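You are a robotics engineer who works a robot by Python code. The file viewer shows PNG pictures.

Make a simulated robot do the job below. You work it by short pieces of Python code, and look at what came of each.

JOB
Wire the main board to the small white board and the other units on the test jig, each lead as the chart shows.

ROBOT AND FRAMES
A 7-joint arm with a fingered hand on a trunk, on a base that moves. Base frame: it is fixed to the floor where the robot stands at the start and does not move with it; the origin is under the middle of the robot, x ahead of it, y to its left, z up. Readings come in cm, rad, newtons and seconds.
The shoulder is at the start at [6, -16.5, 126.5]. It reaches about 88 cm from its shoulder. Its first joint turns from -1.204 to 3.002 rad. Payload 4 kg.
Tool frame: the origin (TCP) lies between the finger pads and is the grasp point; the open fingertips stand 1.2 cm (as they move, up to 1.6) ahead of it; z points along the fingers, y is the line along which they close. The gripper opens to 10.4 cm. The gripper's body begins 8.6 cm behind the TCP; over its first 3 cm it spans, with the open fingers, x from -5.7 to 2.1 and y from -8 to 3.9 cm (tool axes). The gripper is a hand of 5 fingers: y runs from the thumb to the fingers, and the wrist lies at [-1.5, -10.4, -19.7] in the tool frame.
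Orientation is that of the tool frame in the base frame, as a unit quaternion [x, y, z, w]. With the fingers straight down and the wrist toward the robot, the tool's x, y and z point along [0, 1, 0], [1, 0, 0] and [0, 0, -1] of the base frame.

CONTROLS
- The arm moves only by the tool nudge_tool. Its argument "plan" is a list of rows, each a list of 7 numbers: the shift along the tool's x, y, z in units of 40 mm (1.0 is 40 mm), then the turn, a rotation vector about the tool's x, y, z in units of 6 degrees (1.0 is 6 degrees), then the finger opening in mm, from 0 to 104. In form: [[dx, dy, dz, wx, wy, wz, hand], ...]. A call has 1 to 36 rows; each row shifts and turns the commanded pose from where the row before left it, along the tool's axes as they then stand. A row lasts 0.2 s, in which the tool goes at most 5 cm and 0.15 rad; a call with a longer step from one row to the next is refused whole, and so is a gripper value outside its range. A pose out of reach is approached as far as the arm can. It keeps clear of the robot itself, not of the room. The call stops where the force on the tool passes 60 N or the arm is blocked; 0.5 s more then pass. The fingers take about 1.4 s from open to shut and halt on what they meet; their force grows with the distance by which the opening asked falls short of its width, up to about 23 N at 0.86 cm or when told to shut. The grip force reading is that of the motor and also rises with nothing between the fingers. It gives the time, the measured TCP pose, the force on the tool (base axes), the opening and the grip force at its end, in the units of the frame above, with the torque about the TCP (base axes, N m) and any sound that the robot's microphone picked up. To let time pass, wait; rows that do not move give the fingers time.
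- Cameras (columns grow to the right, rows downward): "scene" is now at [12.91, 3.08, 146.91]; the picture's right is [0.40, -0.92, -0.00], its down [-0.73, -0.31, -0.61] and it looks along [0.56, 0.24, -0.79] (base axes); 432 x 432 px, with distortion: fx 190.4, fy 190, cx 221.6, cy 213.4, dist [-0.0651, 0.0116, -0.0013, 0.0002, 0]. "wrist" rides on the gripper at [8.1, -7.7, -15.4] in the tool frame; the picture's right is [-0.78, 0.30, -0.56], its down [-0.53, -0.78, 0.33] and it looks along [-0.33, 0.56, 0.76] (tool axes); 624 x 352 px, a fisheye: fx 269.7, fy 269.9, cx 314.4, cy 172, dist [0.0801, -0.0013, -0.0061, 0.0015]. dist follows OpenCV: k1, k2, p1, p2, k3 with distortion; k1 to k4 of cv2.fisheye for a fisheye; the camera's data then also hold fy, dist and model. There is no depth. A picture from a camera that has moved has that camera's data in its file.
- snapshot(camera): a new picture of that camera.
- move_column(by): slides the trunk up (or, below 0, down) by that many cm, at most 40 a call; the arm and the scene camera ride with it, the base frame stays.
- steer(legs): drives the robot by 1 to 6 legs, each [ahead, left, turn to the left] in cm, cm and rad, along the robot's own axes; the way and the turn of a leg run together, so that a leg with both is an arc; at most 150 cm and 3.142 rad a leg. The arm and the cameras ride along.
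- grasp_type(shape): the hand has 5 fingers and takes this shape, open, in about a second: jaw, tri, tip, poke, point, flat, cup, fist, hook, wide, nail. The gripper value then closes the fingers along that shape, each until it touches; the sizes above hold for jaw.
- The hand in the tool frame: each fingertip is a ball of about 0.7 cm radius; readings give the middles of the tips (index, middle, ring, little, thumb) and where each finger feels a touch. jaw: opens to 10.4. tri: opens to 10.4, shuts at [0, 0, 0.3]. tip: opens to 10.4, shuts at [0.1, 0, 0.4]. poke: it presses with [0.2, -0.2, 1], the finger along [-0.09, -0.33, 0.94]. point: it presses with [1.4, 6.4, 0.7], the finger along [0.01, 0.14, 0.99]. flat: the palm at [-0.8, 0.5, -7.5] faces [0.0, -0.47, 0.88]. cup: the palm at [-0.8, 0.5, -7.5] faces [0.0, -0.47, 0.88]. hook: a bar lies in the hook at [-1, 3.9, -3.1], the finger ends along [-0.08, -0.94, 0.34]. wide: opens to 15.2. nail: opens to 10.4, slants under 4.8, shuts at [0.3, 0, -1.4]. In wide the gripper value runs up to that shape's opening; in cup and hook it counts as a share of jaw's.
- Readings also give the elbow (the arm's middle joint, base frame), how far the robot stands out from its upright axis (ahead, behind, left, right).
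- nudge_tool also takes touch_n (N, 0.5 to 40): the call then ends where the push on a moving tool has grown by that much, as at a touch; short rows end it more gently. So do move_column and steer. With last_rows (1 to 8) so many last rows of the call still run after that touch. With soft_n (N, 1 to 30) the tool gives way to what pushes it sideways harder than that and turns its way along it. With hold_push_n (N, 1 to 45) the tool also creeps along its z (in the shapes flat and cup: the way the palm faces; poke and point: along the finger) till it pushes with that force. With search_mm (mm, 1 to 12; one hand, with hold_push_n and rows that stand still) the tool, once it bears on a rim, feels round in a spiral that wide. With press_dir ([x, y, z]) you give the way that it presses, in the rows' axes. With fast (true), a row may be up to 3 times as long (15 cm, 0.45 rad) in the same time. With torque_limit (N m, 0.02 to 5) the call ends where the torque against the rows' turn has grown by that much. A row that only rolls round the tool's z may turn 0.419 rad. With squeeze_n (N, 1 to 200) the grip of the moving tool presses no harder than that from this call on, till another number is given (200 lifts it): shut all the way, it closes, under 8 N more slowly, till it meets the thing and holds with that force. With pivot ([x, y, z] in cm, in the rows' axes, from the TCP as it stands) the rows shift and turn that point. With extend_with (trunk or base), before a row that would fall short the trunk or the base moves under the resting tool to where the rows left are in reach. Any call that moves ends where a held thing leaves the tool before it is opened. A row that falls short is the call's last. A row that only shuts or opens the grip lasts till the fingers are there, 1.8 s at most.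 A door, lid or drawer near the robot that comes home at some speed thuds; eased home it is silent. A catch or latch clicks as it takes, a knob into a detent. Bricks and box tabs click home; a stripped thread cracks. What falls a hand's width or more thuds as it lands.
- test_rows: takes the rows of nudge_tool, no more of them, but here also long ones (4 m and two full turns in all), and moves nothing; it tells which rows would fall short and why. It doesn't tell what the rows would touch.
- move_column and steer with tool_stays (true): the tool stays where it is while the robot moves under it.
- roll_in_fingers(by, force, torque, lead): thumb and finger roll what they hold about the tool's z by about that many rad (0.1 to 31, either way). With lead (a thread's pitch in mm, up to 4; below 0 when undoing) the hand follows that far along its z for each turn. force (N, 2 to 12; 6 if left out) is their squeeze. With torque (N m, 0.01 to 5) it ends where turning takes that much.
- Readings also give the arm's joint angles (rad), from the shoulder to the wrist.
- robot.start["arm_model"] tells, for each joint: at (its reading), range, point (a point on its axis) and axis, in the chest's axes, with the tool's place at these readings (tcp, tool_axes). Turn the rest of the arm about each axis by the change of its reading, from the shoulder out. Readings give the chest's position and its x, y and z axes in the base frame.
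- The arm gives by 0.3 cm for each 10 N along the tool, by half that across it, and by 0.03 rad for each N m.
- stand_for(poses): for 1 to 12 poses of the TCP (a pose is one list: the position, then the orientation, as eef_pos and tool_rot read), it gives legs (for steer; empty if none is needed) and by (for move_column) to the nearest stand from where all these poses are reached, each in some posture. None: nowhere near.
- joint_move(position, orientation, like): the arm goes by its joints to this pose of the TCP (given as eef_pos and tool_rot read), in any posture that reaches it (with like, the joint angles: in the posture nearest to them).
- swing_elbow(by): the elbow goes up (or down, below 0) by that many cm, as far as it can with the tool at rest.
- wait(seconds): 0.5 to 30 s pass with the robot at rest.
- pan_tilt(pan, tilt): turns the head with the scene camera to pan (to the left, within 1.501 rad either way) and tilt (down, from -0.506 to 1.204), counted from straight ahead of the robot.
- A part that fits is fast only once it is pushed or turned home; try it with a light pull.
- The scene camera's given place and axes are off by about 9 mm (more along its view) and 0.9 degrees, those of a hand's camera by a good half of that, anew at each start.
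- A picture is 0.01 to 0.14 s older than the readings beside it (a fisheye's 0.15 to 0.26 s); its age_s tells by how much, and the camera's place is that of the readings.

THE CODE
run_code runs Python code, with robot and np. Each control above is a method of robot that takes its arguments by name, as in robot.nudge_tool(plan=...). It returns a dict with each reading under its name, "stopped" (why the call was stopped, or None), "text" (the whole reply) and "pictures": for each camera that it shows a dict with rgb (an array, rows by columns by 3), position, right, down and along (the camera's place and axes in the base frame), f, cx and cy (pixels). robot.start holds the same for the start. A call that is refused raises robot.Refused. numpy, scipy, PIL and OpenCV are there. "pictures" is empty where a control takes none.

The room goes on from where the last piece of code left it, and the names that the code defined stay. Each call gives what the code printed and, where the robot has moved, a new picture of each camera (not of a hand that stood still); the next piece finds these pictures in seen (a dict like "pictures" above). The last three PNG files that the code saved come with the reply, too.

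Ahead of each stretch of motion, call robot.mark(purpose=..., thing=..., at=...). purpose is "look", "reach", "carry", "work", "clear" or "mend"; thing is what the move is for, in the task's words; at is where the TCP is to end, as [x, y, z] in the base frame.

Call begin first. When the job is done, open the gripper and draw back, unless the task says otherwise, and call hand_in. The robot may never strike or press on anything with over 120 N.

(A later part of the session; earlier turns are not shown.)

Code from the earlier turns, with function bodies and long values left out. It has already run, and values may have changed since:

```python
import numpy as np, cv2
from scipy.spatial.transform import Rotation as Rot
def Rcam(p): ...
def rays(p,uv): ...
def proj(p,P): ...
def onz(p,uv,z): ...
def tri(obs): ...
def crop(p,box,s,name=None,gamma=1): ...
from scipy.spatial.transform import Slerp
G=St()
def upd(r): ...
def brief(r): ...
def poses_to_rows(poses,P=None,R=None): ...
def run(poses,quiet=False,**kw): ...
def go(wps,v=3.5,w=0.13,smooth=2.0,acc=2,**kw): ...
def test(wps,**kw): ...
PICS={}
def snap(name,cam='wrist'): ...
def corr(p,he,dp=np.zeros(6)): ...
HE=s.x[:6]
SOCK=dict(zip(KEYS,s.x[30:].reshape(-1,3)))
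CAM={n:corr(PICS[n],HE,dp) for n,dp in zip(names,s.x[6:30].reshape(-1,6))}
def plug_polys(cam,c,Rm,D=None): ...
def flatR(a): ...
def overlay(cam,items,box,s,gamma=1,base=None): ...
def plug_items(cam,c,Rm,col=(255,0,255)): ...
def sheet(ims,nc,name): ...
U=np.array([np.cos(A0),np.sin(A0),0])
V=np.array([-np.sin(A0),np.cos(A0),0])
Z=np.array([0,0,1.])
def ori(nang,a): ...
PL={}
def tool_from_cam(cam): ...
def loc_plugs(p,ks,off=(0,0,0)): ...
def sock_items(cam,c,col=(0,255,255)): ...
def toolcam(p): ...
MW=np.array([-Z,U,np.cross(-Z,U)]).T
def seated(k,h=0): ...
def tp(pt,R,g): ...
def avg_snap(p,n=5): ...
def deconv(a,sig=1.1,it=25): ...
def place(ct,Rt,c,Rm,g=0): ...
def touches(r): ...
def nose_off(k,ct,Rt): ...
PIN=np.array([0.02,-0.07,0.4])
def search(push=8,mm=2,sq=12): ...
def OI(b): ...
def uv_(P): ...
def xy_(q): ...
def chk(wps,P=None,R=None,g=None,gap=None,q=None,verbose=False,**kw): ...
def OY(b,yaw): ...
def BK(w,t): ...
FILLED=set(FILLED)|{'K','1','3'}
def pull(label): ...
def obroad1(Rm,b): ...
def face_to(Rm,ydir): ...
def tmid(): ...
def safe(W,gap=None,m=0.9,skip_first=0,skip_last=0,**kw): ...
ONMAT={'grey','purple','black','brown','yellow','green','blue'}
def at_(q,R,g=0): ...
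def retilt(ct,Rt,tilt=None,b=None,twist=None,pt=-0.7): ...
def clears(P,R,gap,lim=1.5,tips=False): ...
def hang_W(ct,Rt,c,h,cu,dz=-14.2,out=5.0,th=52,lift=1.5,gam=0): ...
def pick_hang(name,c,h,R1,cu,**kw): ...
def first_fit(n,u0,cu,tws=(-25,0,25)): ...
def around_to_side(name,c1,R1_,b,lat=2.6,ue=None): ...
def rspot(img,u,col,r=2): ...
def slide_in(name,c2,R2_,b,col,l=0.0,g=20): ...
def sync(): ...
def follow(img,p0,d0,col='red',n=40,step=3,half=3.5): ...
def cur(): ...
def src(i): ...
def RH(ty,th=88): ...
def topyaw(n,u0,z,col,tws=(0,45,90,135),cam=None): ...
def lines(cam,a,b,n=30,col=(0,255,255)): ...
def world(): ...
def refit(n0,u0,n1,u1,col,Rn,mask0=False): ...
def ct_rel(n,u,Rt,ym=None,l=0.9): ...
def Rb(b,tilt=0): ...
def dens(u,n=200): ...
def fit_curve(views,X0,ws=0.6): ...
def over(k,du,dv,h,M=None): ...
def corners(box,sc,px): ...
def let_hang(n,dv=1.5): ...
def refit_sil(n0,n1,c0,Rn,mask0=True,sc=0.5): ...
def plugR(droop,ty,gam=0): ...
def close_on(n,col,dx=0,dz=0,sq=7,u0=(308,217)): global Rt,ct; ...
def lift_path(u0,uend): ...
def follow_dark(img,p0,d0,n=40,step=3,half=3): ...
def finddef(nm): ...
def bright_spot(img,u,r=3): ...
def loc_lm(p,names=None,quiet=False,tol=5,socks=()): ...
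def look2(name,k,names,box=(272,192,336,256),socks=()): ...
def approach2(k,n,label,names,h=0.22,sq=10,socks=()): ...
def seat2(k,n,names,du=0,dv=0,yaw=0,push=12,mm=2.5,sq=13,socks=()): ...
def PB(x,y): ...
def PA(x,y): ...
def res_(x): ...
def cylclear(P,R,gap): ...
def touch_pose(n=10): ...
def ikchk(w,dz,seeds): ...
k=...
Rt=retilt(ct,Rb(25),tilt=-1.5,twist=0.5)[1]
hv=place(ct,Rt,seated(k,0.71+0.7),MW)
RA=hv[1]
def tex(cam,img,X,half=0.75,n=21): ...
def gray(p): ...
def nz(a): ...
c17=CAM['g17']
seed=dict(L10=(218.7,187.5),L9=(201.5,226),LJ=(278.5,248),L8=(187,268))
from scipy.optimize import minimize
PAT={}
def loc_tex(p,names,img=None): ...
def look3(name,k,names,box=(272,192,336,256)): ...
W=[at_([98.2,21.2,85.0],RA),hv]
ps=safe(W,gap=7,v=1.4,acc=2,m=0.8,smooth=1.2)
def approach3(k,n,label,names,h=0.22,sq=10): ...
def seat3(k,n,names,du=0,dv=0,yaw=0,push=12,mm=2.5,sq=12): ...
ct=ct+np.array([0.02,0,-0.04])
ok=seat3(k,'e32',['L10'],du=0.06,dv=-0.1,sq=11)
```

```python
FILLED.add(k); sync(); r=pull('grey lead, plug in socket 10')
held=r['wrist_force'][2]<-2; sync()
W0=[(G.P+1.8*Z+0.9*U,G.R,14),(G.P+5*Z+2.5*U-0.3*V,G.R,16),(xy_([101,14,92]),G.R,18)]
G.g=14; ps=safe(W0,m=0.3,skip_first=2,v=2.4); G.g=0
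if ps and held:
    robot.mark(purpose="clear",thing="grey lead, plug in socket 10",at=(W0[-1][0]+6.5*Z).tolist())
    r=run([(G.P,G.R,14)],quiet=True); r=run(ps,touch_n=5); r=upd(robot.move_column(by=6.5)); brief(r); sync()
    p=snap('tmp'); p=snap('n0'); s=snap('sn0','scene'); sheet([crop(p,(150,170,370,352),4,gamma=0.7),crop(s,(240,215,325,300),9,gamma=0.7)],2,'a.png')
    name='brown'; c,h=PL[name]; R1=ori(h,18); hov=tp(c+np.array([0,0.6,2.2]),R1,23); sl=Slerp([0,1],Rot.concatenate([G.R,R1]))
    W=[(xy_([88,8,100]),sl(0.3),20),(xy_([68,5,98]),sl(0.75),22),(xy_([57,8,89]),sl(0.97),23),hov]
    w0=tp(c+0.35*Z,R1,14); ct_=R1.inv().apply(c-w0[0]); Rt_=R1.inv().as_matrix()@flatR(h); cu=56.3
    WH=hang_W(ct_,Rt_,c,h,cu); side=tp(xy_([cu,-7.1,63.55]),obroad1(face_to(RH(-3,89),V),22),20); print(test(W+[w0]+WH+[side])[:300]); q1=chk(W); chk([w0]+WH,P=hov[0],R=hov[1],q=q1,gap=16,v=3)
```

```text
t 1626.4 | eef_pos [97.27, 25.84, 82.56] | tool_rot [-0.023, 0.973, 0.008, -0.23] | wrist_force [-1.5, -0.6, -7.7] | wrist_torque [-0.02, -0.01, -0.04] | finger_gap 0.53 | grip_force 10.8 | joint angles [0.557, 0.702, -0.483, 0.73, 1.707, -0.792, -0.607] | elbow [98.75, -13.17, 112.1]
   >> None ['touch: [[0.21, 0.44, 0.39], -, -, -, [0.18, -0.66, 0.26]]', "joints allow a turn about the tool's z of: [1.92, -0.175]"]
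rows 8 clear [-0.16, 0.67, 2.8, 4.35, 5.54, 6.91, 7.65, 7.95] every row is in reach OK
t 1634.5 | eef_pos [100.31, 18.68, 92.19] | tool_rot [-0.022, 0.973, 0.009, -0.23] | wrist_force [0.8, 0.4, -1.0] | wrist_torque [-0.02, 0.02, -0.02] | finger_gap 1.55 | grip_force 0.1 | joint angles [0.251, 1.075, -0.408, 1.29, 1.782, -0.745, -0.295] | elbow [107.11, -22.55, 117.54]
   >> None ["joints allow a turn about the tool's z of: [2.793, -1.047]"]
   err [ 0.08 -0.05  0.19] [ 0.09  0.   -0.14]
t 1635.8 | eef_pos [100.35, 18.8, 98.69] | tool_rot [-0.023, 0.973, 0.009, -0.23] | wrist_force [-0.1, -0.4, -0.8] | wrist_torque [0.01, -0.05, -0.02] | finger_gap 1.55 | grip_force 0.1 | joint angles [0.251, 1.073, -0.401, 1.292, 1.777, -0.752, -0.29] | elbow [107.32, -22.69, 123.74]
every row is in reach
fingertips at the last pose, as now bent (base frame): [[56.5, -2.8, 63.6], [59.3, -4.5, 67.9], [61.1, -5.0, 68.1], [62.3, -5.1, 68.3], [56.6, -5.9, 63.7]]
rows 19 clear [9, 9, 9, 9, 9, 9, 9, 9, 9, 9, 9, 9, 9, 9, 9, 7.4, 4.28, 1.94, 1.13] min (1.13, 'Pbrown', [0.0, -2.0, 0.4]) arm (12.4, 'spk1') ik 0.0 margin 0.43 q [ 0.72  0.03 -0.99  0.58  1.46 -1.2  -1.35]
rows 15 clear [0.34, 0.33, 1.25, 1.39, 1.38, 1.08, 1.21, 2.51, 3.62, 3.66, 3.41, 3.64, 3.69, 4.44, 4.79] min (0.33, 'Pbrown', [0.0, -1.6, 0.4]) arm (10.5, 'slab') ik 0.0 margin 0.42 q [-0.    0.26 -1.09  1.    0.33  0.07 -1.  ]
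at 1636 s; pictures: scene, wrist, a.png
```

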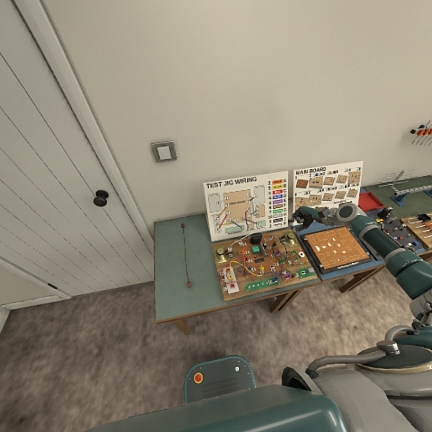

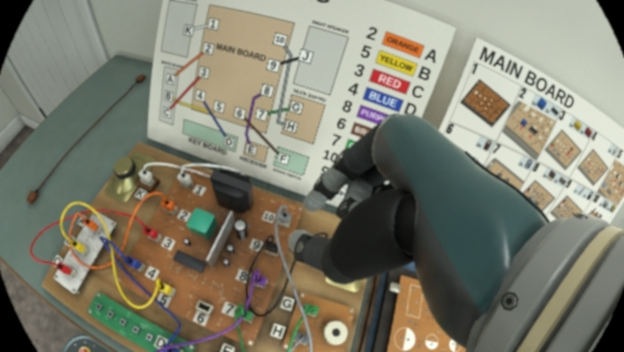

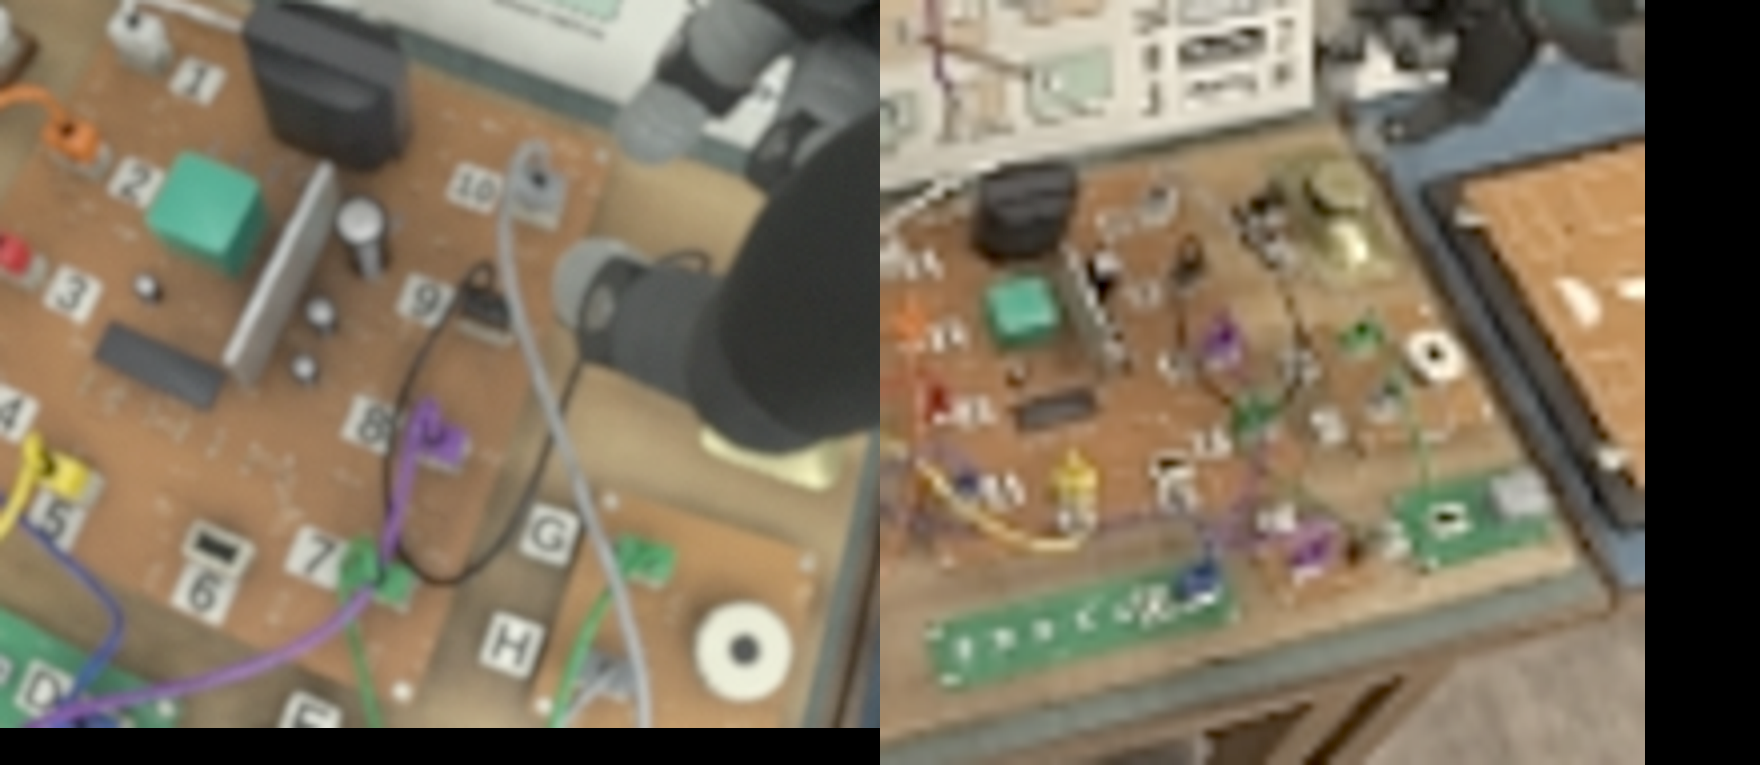

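```python
ps=safe(W,m=0.9)
if ps:
    robot.mark(purpose="reach",thing="brown lead, near plug",at=tp(c+0.45*Z,R1,0)[0].tolist())
    r=run(ps,touch_n=8); print(r['fingertips'])
    p=snap('tmp'); p=snap('n1'); cam,ob=loc_plugs(p,['brown']); CAM['n1']=cam
    print('tool by cam',tool_from_cam(cam)[0]-G.P,{k_:(proj(cam,PL[k_][0])[0]-ob[k_]).round(1) for k_ in ob})
    overlay(cam,sum([plug_items(cam,PL[k_][0],flatR(PL[k_][1])) for k_ in ob],[]),(240,140,380,280),7).save('a.png')
```

```text
rows 19 clear [9, 9, 9, 9, 9, 9, 9, 9, 9, 9, 9, 9, 9, 9, 9, 7.4, 4.28, 1.94, 1.13] every row is in reach OK
t 1659.2 | eef_pos [54.89, 11.28, 81.1] | tool_rot [0.722, -0.674, 0.114, 0.107] | wrist_force [0.2, 0.4, -0.4] | wrist_torque [0.0, -0.01, 0.04] | finger_gap 2.02 | grip_force 0.0 | joint angles [0.709, 0.045, -0.965, 0.604, 1.428, -1.206, -1.344] | elbow [77.18, -5.99, 114.83]
   >> None ["joints allow a turn about the tool's z of: [2.618, -0.175]"]
   err [0.17 0.   0.01] [ 0.01  0.05 -0.19]
[[0.06, 1.77, 0.38], [-0.92, -0.31, -4.65], [-2.55, -0.74, -5.44], [-3.65, -0.83, -6.25], [-0.05, -1.89, 0.32]]
loc n 1 d [-0.22  0.12  0.07] [ 0.02  0.03 -0.01]
tool by cam [-0.28 -0.06  0.  ] {'brown': array([ 0.1, -0. ])}
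at 1659 s; pictures: scene, wrist, a.png
```

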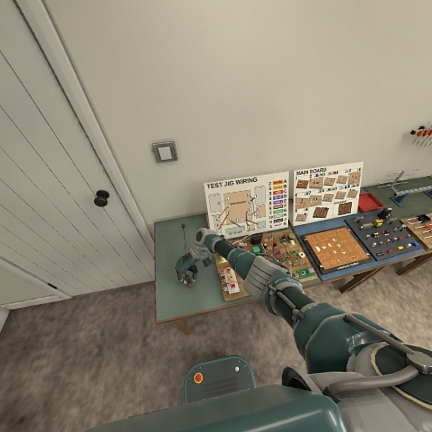

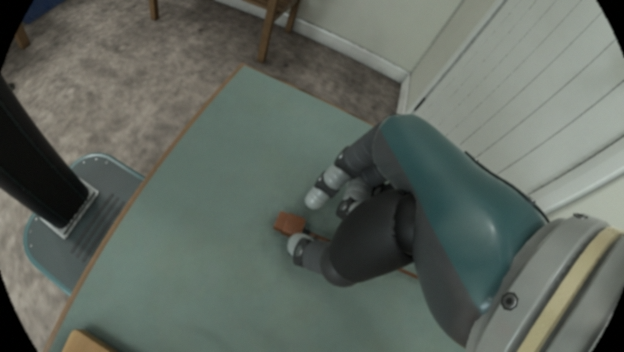

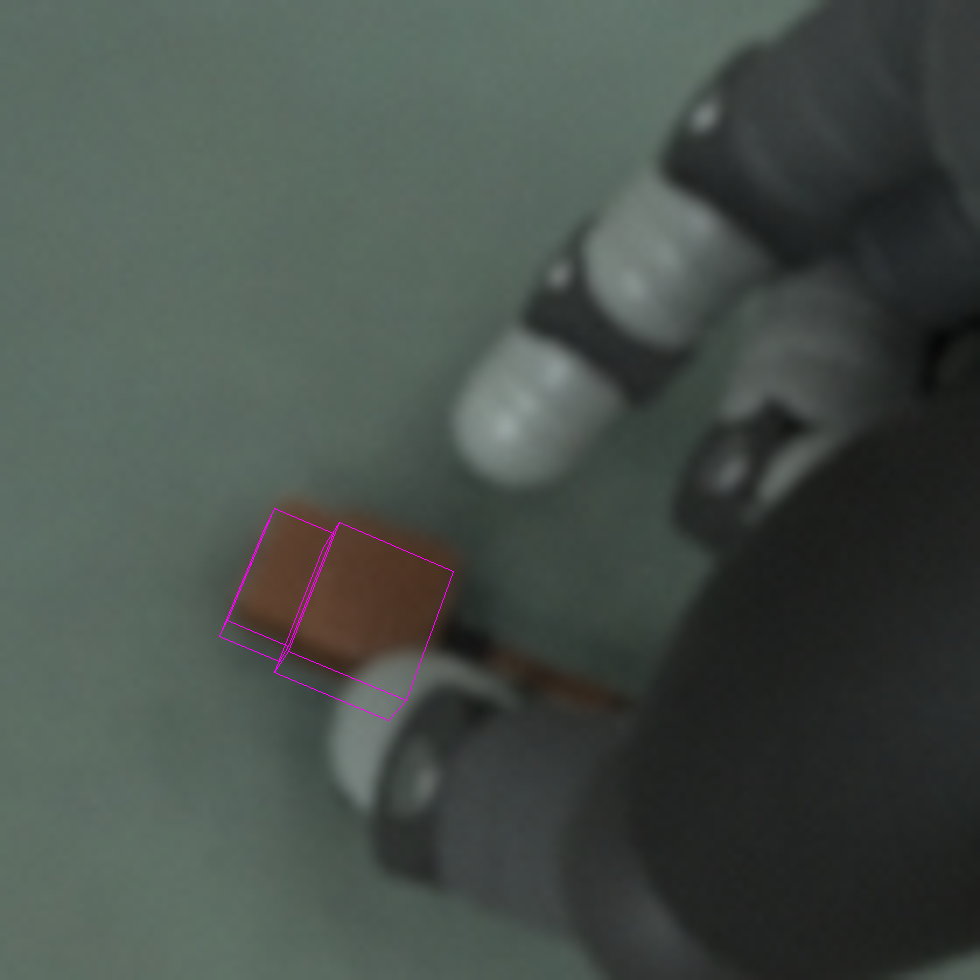

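```python
G.P,G.R=tool_from_cam(cam); G.P=G.P+0.16*U; ONMAT.discard('brown'); cu=56.0
r=pick_hang(name,c,h,R1,cu)
if r:
    s=snap('sn2','scene'); p=snap('tmp'); p=snap('n2'); sheet([crop(p,(230,150,390,290),5,gamma=0.7),crop(s,(140,215,250,355),5,gamma=0.7)],2,'b.png'); print(touches(r))
```

```text
touch [54.53, 10.74, 79.23] [0.2, -0.7, 0.2] [None, None, None, None, None]
pinch 1.04 7.2 [[0.0, 0.59, 0.42], None, None, None, [-0.16, -1.22, 0.59]]
rows 16 clear [0.29, 0.97, 1.37, 1.37, 1.38, 1.16, 0.97, 2.02, 3.32, 3.58, 3.43, 3.45, 3.59, 3.69, 4.41, 4.7] every row is in reach OK
t 1668.0 | eef_pos [56.22, -6.99, 64.81] | tool_rot [0.693, -0.659, -0.211, -0.202] | wrist_force [-1.2, 0.5, -0.7] | wrist_torque [-0.01, -0.01, 0.01] | finger_gap 1.21 | grip_force 5.9 | joint angles [0.002, 0.25, -1.091, 0.981, 0.302, 0.079, -0.969] | elbow [84.07, -28.19, 106.52]
   >> None ['touch: [[0.07, 0.74, 0.43], -, -, -, [0.01, -0.9, 0.42]]', "joints allow a turn about the tool's z of: [1.222, -2.094]"]
   err [ 0.06 -0.02 -0.13] [-0.11 -0.    0.28]
[[0.07, 0.74, 0.43], None, None, None, [0.01, -0.9, 0.42]]
at 1668 s; pictures: scene, wrist, b.png
```

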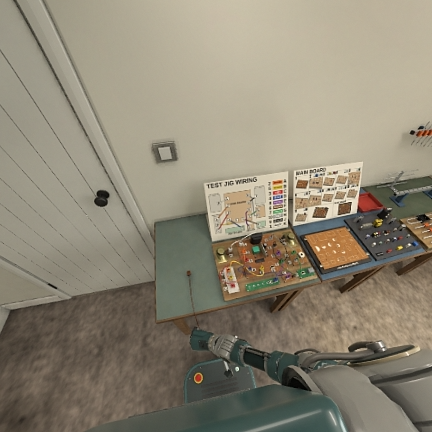

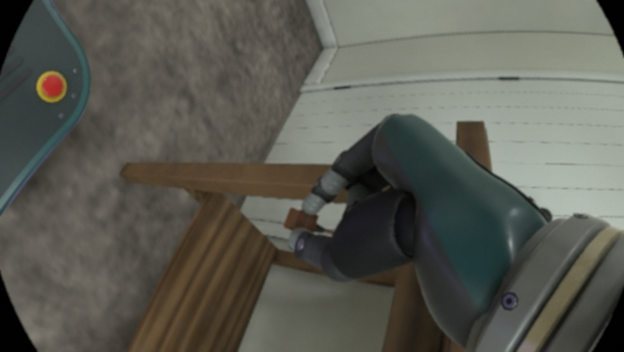

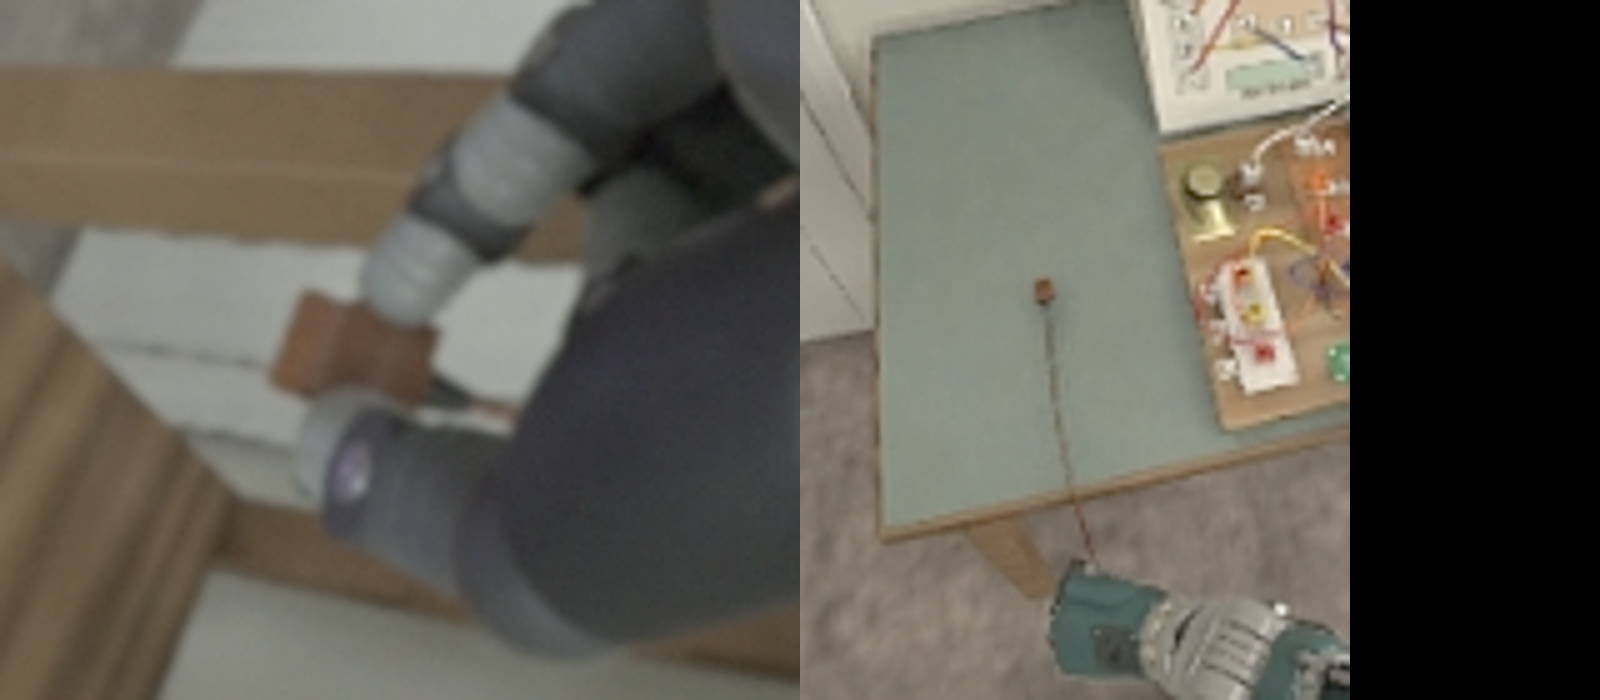

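```python
p=let_hang('n3'); crop(deconv(avg_snap(p,5),it=8),(270,195,350,255),10,'b.png',gamma=0.8); c1,R1_=first_fit('n3',(304,226.5),cu-0.2)
```

```text
(3.46, 'slab', [-4.2, 2.0, -8.0])
t 1670.1 | eef_pos [56.19, -5.52, 64.59] | tool_rot [0.692, -0.661, -0.211, -0.2] | wrist_force [-0.5, 0.1, 0.6] | wrist_torque [-0.01, -0.01, -0.01] | finger_gap 3.04 | grip_force 0.2 | joint angles [0.052, 0.239, -1.133, 0.934, 0.318, 0.094, -0.932] | elbow [83.71, -26.61, 106.62]
   >> None ["joints allow a turn about the tool's z of: [1.222, -2.094]"]
   err [ 0.04 -0.03  0.08] [-0.18  0.22 -0.19]
scene shift [-0.4 -0.6]
-25 [55.7  -6.86 63.79] droop 84 gam 170 t-yaw 1 t_z -0.10 5.37
0 [55.71 -6.87 63.8 ] droop 84 gam 170 t-yaw 1 t_z -0.10 5.28
25 [55.64 -6.74 63.73] droop 85 gam 169 t-yaw 1 t_z -0.09 5.36
at 1671 s; pictures: scene, wrist, b.png, a.png
```

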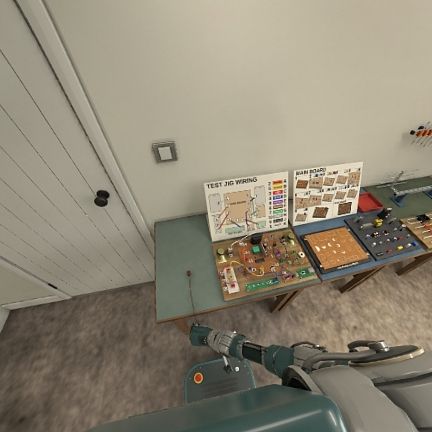

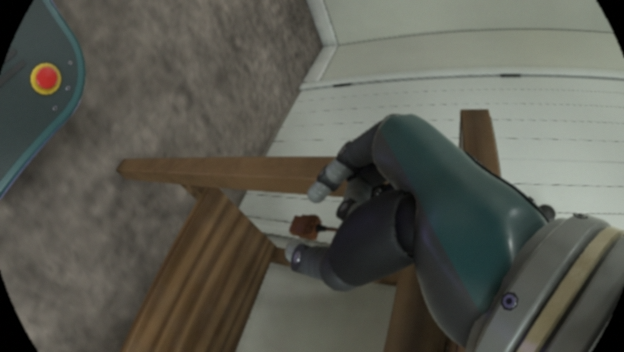

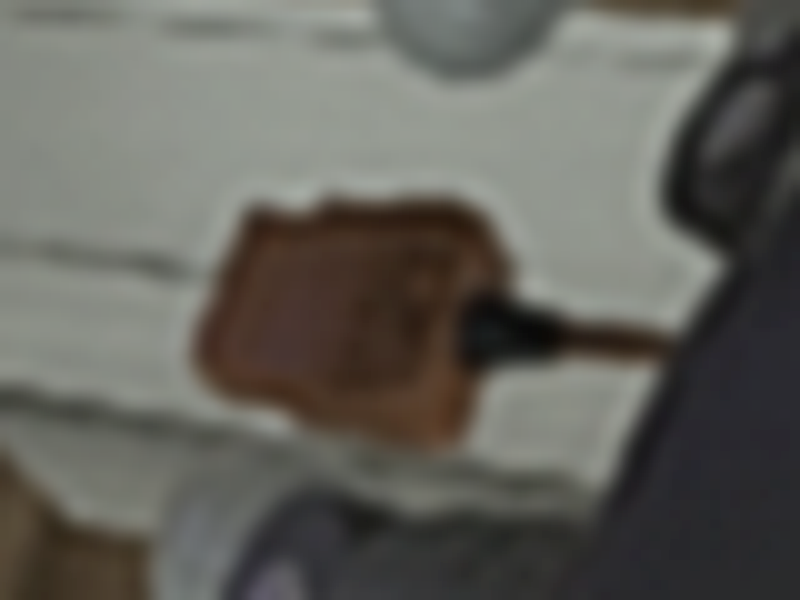

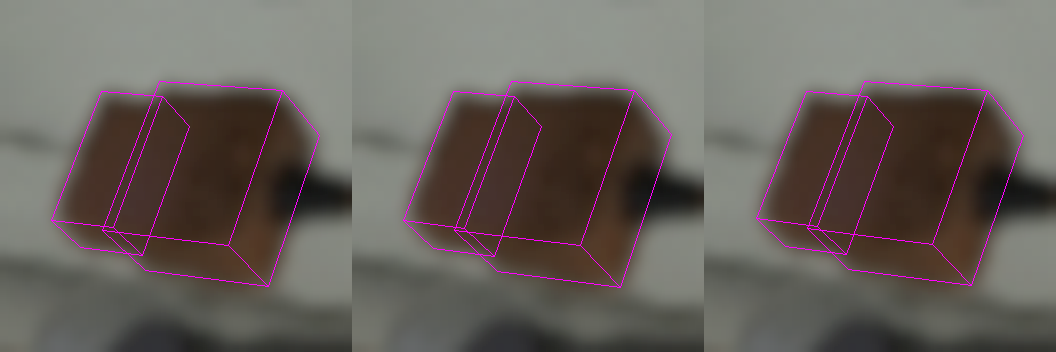

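```python
q=uv_(c1); sync(); Rn=face_to(RH(-1,89),V); r=around_to_side('brown',xy_([q[0]+0.1,-7.25,q[2]-0.1]),Rn,25)
if r:
    p=snap('tmp'); p=snap('n4'); crop(p,(230,150,390,290),6,'b.png',gamma=0.6); print(proj(corr(p,HE),c1+0.9*Z)[0])
```

```text
3.5 [3.84, 4.33, 4.37, 4.04, 3.71, 3.51, 3.32, 2.98, 2.54, 2.2, 2.18, 1.98, 1.47, 1.37, 1.36] [-0.25, 0.45, 0.54, 1.0, 1.22, 1.69, 1.81, 1.58, 1.2, 1.34, 1.71, 1.99, 2.13, 1.99, 1.7] every row is in reach
rows 15 clear [3.84, 4.33, 4.37, 4.04, 3.71, 3.51, 3.32, 2.98, 2.54, 2.2, 2.18, 1.98, 1.47, 1.37, 1.36] min (1.36, 'slab', [0.7, 1.2, -8.5]) arm (8.5, 'slab') ik 0.0 margin 0.46 q [-0.16  0.06 -0.45  0.95  0.92 -0.06 -0.32]
t 1674.1 | eef_pos [58.83, -4.57, 64.39] | tool_rot [-0.012, 0.976, -0.01, -0.215] | wrist_force [0.1, 0.5, 0.2] | wrist_torque [0.02, 0.01, 0.01] | finger_gap 2.77 | grip_force 0.0 | joint angles [-0.173, 0.052, -0.443, 0.955, 0.883, -0.051, -0.298] | elbow [78.6, -32.85, 106.15]
   >> None ["joints allow a turn about the tool's z of: [0.0, 0.0]"]
   err [-0.04 -0.12 -0.06] [ 0.18 -0.14 -0.1 ]
[271.69 196.72]
at 1674 s; pictures: scene, wrist, b.png
```

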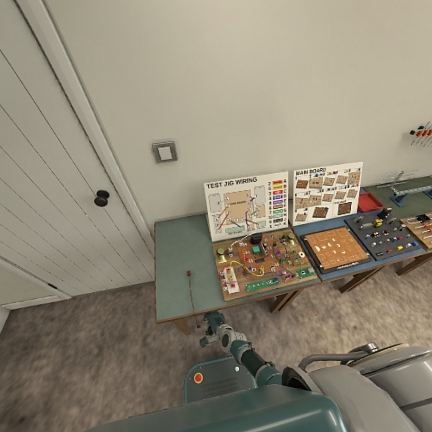

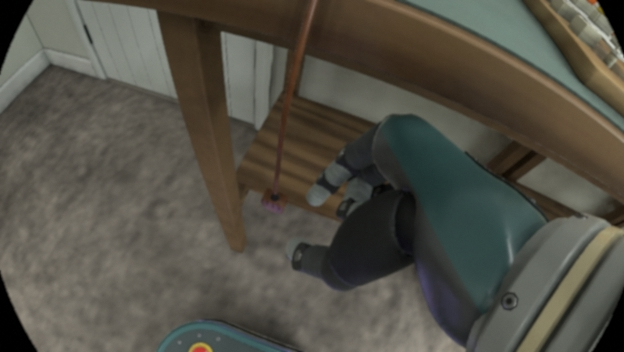

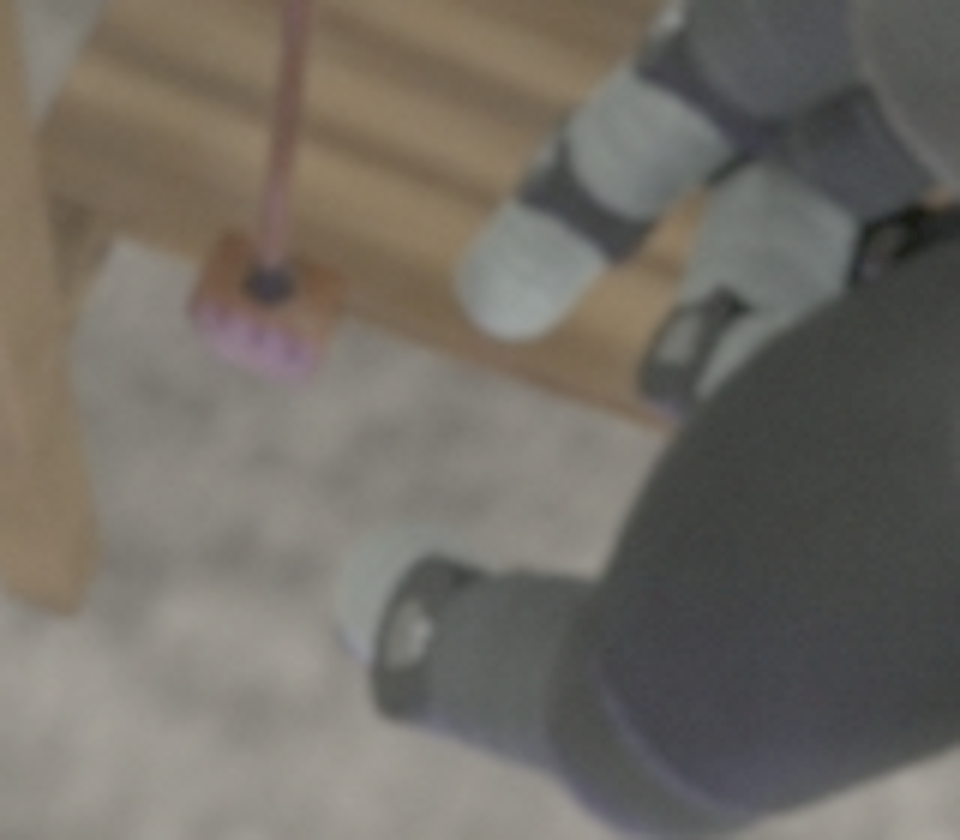

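```python
c2,R2_,c3,R3=refit('n3',(320,227.5),'n4',(274.3,197.2),'brown',face_to(RH(-1,89),V),mask0=True)
```

```text
[319.05 227.28] [274.11 197.15] [55.8  -6.92 63.84] [array([-0. ,  1.3]), array([-1.4,  0.2])]
[55.69 -6.81 63.77] droop 85 gam 167 t-yaw 2 t_z -0.08 5.094325194367782
single [55.89 -6.79 63.73] droop 89 gam -31 t-yaw 8 t_z 0.02 3.671009463054775
at 1674 s; pictures: a.png
```

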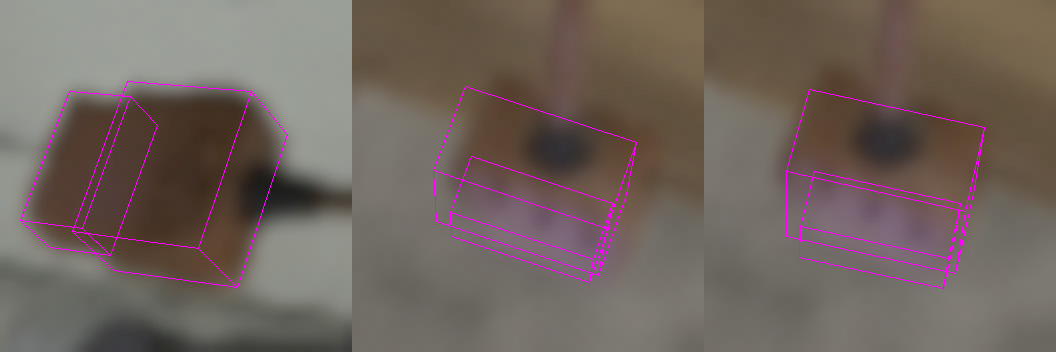

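```python
c2=xy_([55.87,-6.9,63.8]); R2_=face_to(RH(1.5,89),V); print(clears(*tp(c2,obroad1(R2_,22),20)))
out=slide_in('n5',c2,R2_,22,'brown',l=0.0)
if out:
    ct,Rt=out; img=avg_snap(PICS['n5'],8); u=rspot(img,(307,216),'brown',4); print(u,ct_rel('n5',u,Rt)); crop(np.clip((deconv(img,it=10).astype(float)-20)*2,0,255).astype(np.uint8),(280,192,336,248),14,'b.png')
```

```text
{'slab': (1.23, [0.7, 1.2, -8.5])}
rows 5 clear [1.43, 1.29, 1.22, 1.23, 1.23] every row is in reach OK
t 1675.8 | eef_pos [56.27, -4.09, 64.09] | tool_rot [-0.036, 0.981, -0.015, -0.189] | wrist_force [0.3, -0.7, -0.2] | wrist_torque [0.0, 0.03, 0.01] | finger_gap 1.98 | grip_force 0.1 | joint angles [-0.168, -0.07, -0.305, 0.918, 0.716, -0.103, -0.372] | elbow [74.47, -32.97, 106.25]
   >> None ["joints allow a turn about the tool's z of: [0.0, 0.0]"]
   err [-0.02  0.09 -0.07] [ 0.1  -0.15  0.19]
ct [ 0.23 -0.25  0.48] pin in plug [-0.    0.23 -0.18]
[302.24 216.4 ] (array([ 0.22, -0.05,  0.94]), array([-0.44,  0.42, -0.  ]))
at 1676 s; pictures: scene, wrist, a.png, b.png
```

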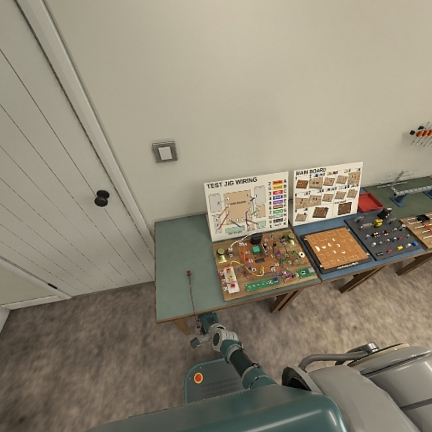

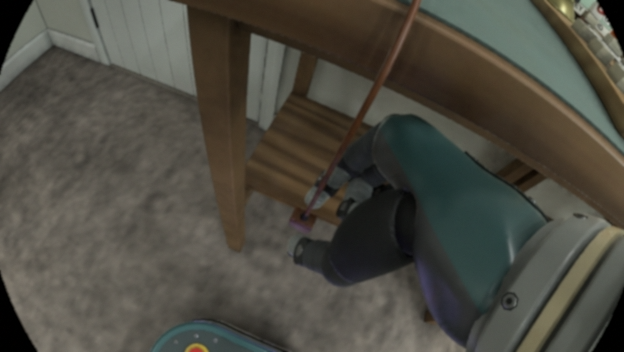

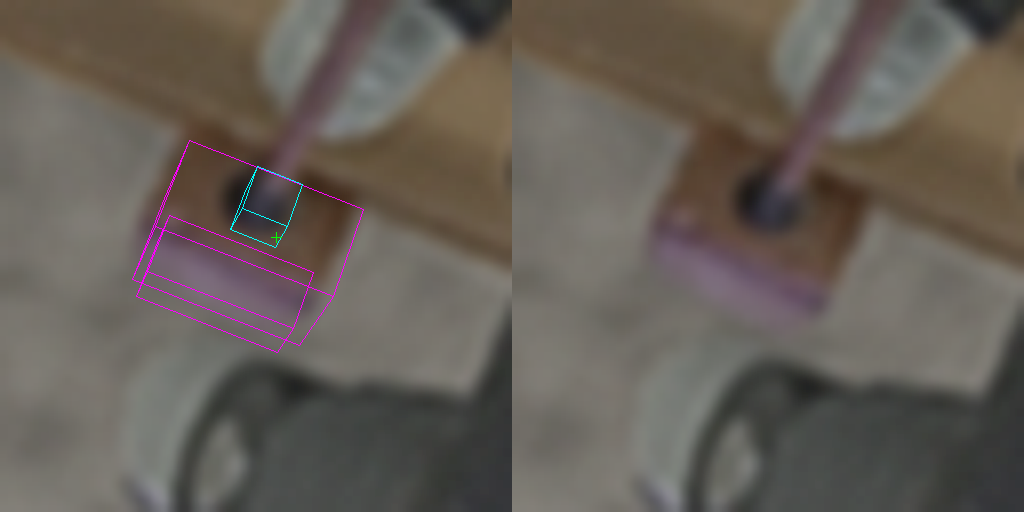

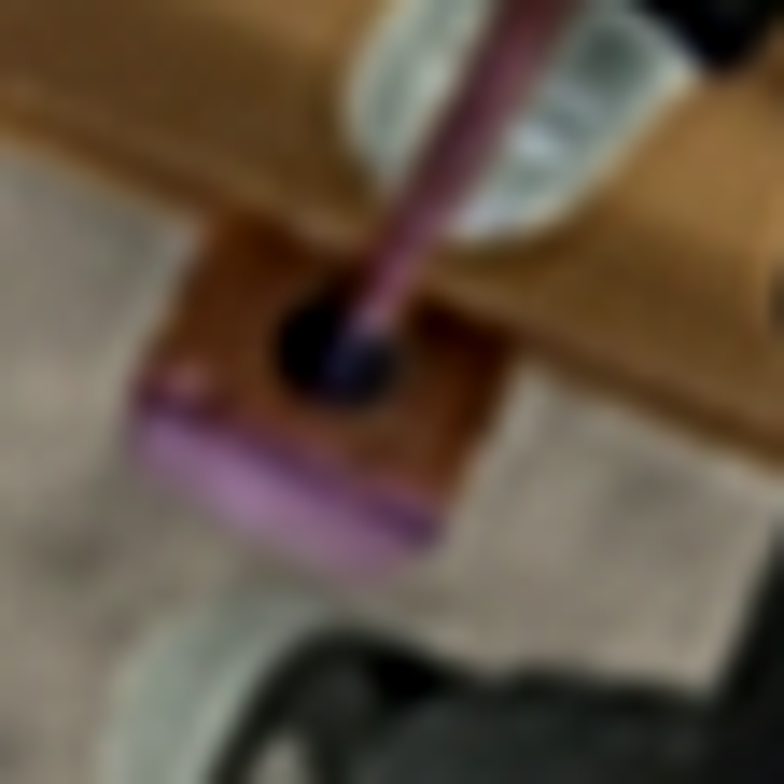

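```python
u=np.array([303.7,216.2]); cm=corr(PICS['n5'],HE); X,e=tri([(corr(PICS['n3'],HE),(319.6,227.4)),(CAM['n4'],(274.2,197.2)),(cm,u)]); c_=X+0.9*R2_[:,0]; Pm=np.array(G.r['eef_pos']); Rm_=Rot.from_quat(G.r['tool_rot']); ct_=Rm_.inv().apply(c_-Pm); print(uv_(c_),ct_,Rt.T@(PIN-ct_),e)
tc=toolcam(PICS['n5']); d=rays(tc,u)[0]; rel=ct_-0.9*Rt[:,0]; Xr=tc['position']+d*((rel-tc['position'])@Rt[:,0])/(d@Rt[:,0]); ct_=Xr+0.9*Rt[:,0]; pp=Rt.T@(PIN-ct_); print(ct_,pp)
mv=-(pp[1]-0.03)*Rt[:,1]+(-0.1-pp[0])*Rt[:,0]; print(mv)
Rt=Rb(23); close_on('n6','brown',dx=float(np.clip(mv[0],-0.4,0.4)),dz=float(np.clip(mv[2],-0.3,0.3)))
```

```text
[55.69 -6.93 63.81] [ 0.2  -0.18  0.39] [ 0.08  0.16 -0.11] [array([-0.6, -0.1]), array([-3. , -0.1]), array([ 3.2, -0.2])]
[ 0.35 -0.22  0.45] [ 0.08  0.33 -0.15]
[ 0.34  0.   -0.05]
t 1677.4 | eef_pos [56.03, -4.14, 64.27] | tool_rot [-0.036, 0.981, -0.015, -0.189] | wrist_force [-0.5, -0.9, 0.5] | wrist_torque [-0.01, 0.02, 0.02] | finger_gap 0.5 | grip_force 6.8 | joint angles [-0.169, -0.068, -0.319, 0.923, 0.621, -0.099, -0.267] | elbow [74.87, -33.01, 106.05]
   >> None ['touch: [[0.06, 0.35, 0.41], -, -, -, [0.04, -0.52, 0.31]]', "joints allow a turn about the tool's z of: [0.0, -0.175]"]
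[[0.01, 0.88, 0.4], [-0.9, -0.34, -5.01], [-2.45, -0.68, -5.78], [-3.59, -0.7, -6.3], [-0.03, -1.08, 0.27]]
[305.45 219.24] ct [-0.1  -0.1   0.95] pin in plug [-0.6   0.15  0.  ] b 23.0 tilt -3.7 twist 2.9
at 1677 s; pictures: scene, wrist, a.png
```

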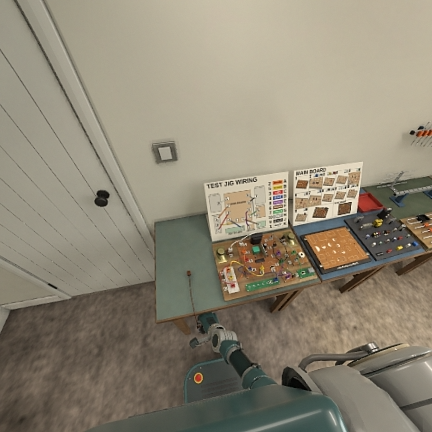

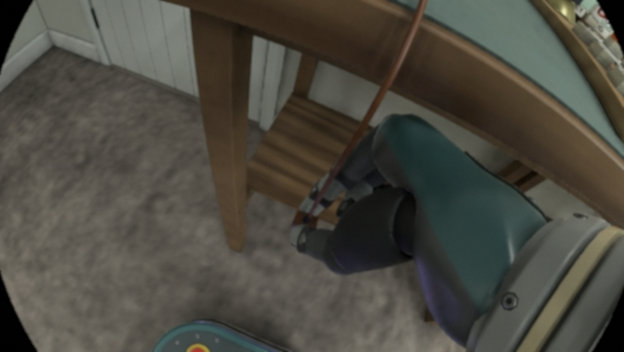

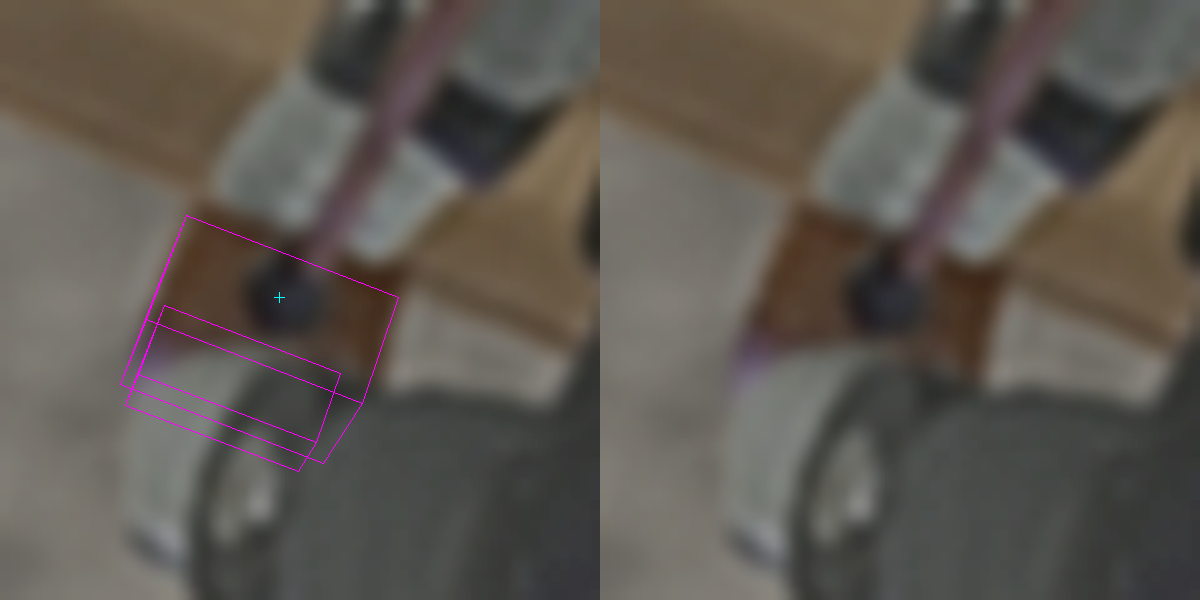

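```python
print(touch_pose(6)); Rt=retilt(ct,Rb(23),tilt=-3,twist=3)[1]; ct,pp=ct_rel('n6',(306.0,218.7),Rt,ym=-0.09); print(ct,pp); k='6'; sync(); u0=55.9; ps=None
print(clears(*place(ct,Rt,seated(k,-0.3),MW),lim=1.6))
for top,yaw in (((u0+1,-15,100),0),((u0+1,-14,98),0),((u0+1,-14,98),-15)):
    W=[(G.P-3*V+0.6*Z,G.R,0),(xy_([u0+0.5,-13,78]),OI(28),0),(xy_(top),OI(33),0),(xy_([70,-18.5,93]),OY(33,yaw*0.5),0),(xy_([86,-18.5,89]),OY(33,yaw),0),at_([97,-15,86.5],OY(30,yaw)),at_([103,-9.5,88],OY(28,yaw))]
    ps=safe(W,gap=7,v=3.1,m=1.0,acc=3); chk(W,gap=7)
    if ps: break
if ps:
    robot.mark(purpose="carry",thing="brown lead, near plug, to socket 6",at=place(ct,Rt,seated(k,1.4),MW)[0].tolist())
    r=run(ps,touch_n=8); print(r['fingertips']); r=upd(robot.wait(seconds=1.0)); p=snap('tmp'); p=snap('n7'); s=snap('sn7','scene'); sheet([crop(p,(200,60,400,300),4,gamma=0.7),crop(s,(200,220,350,350),7,gamma=0.7)],2,'b.png')
```

```text
{'tilt': np.float64(-0.8), 'twist': np.float64(-4.8), 'ym': np.float64(-0.06), 'd': array([0.13, 0.93, 0.12]), 'dC': array([0.04, 1.96, 0.13])}
[-0.13 -0.09  0.94] [-0.61  0.13  0.05]
{'S7': (0.99, [-2.7, 2.4, -3.6])}
rows 33 clear [1.27, 1.63, 1.84, 2.53, 3.23, 3.96, 5.06, 7.03, 9, 9, 9, 9, 9, 9, 9, 9, 9, 9, 9, 9, 9, 9, 9, 9, 9, 9, 9, 9, 9, 9, 9, 9, 9] every row is in reach OK
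rows 28 clear [1.38, 1.53, 2.39, 3.21, 4.03, 5.51, 8.0, 9, 9, 9, 9, 9, 9, 9, 9, 9, 9, 9, 9, 9, 9, 9, 9, 9, 9, 9, 9, 9] min (1.38, 'slab', [0.8, 2.0, -8.0]) arm (8.7, 'slab') ik 0.0 margin 0.09 q [-0.56  0.72  0.43  1.42  1.74 -0.96 -0.74]
t 1716.6 | eef_pos [103.73, -4.47, 88.99] | tool_rot [-0.021, 0.97, -0.008, -0.243] | wrist_force [-0.6, 0.8, -0.9] | wrist_torque [-0.01, -0.01, 0.0] | finger_gap 0.02 | grip_force 7.4 | joint angles [-0.478, 1.433, -0.576, 1.45, 0.251, 0.483, 1.449] | elbow [111.02, -29.85, 133.78]
   >> None ['touch: [[0.08, 0.59, 0.54], -, -, -, [-0.01, -0.55, 0.42]]', "joints allow a turn about the tool's z of: [3.491, -5.411]"]
   err [0.07 0.07 0.1 ] [-0.31  0.12 -0.14]
[[0.09, 0.83, 0.49], [-0.79, -0.25, -5.89], [-2.48, -0.36, -6.47], [-3.72, -0.57, -6.97], [-0.01, -1.08, 0.29]]
at 1718 s; pictures: scene, wrist
```

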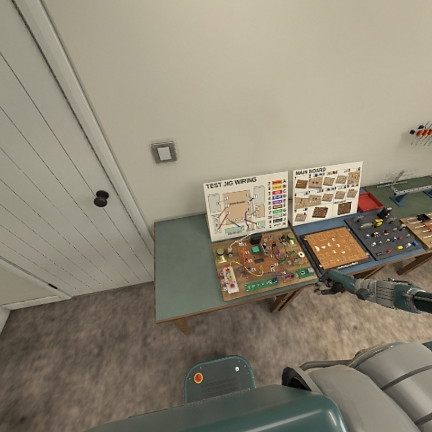

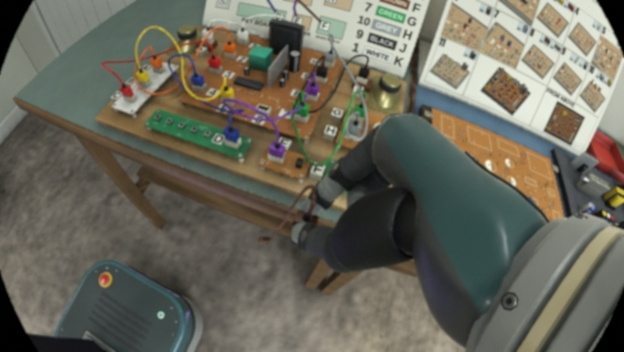

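```python
p=snap('n7'); s=snap('sn7','scene'); img=avg_snap(p,6)
sheet([crop(np.clip((deconv(img,it=8).astype(float)-10)*1.5,0,255).astype(np.uint8),(240,165,350,275),8,gamma=0.8),crop(s,(260,250,350,340),10,gamma=0.7)],2,'a.png'); print(touch_pose(6),G.r['finger_gap'],G.r['grip_force'])
```

```text
{'tilt': np.float64(-5.6), 'twist': np.float64(0.1), 'ym': np.float64(0.0), 'd': array([0.1 , 0.98, 0.11]), 'dC': array([0.1 , 1.91, 0.2 ])} 0.02 7.2
at 1724 s; pictures: scene, wrist, a.png
```

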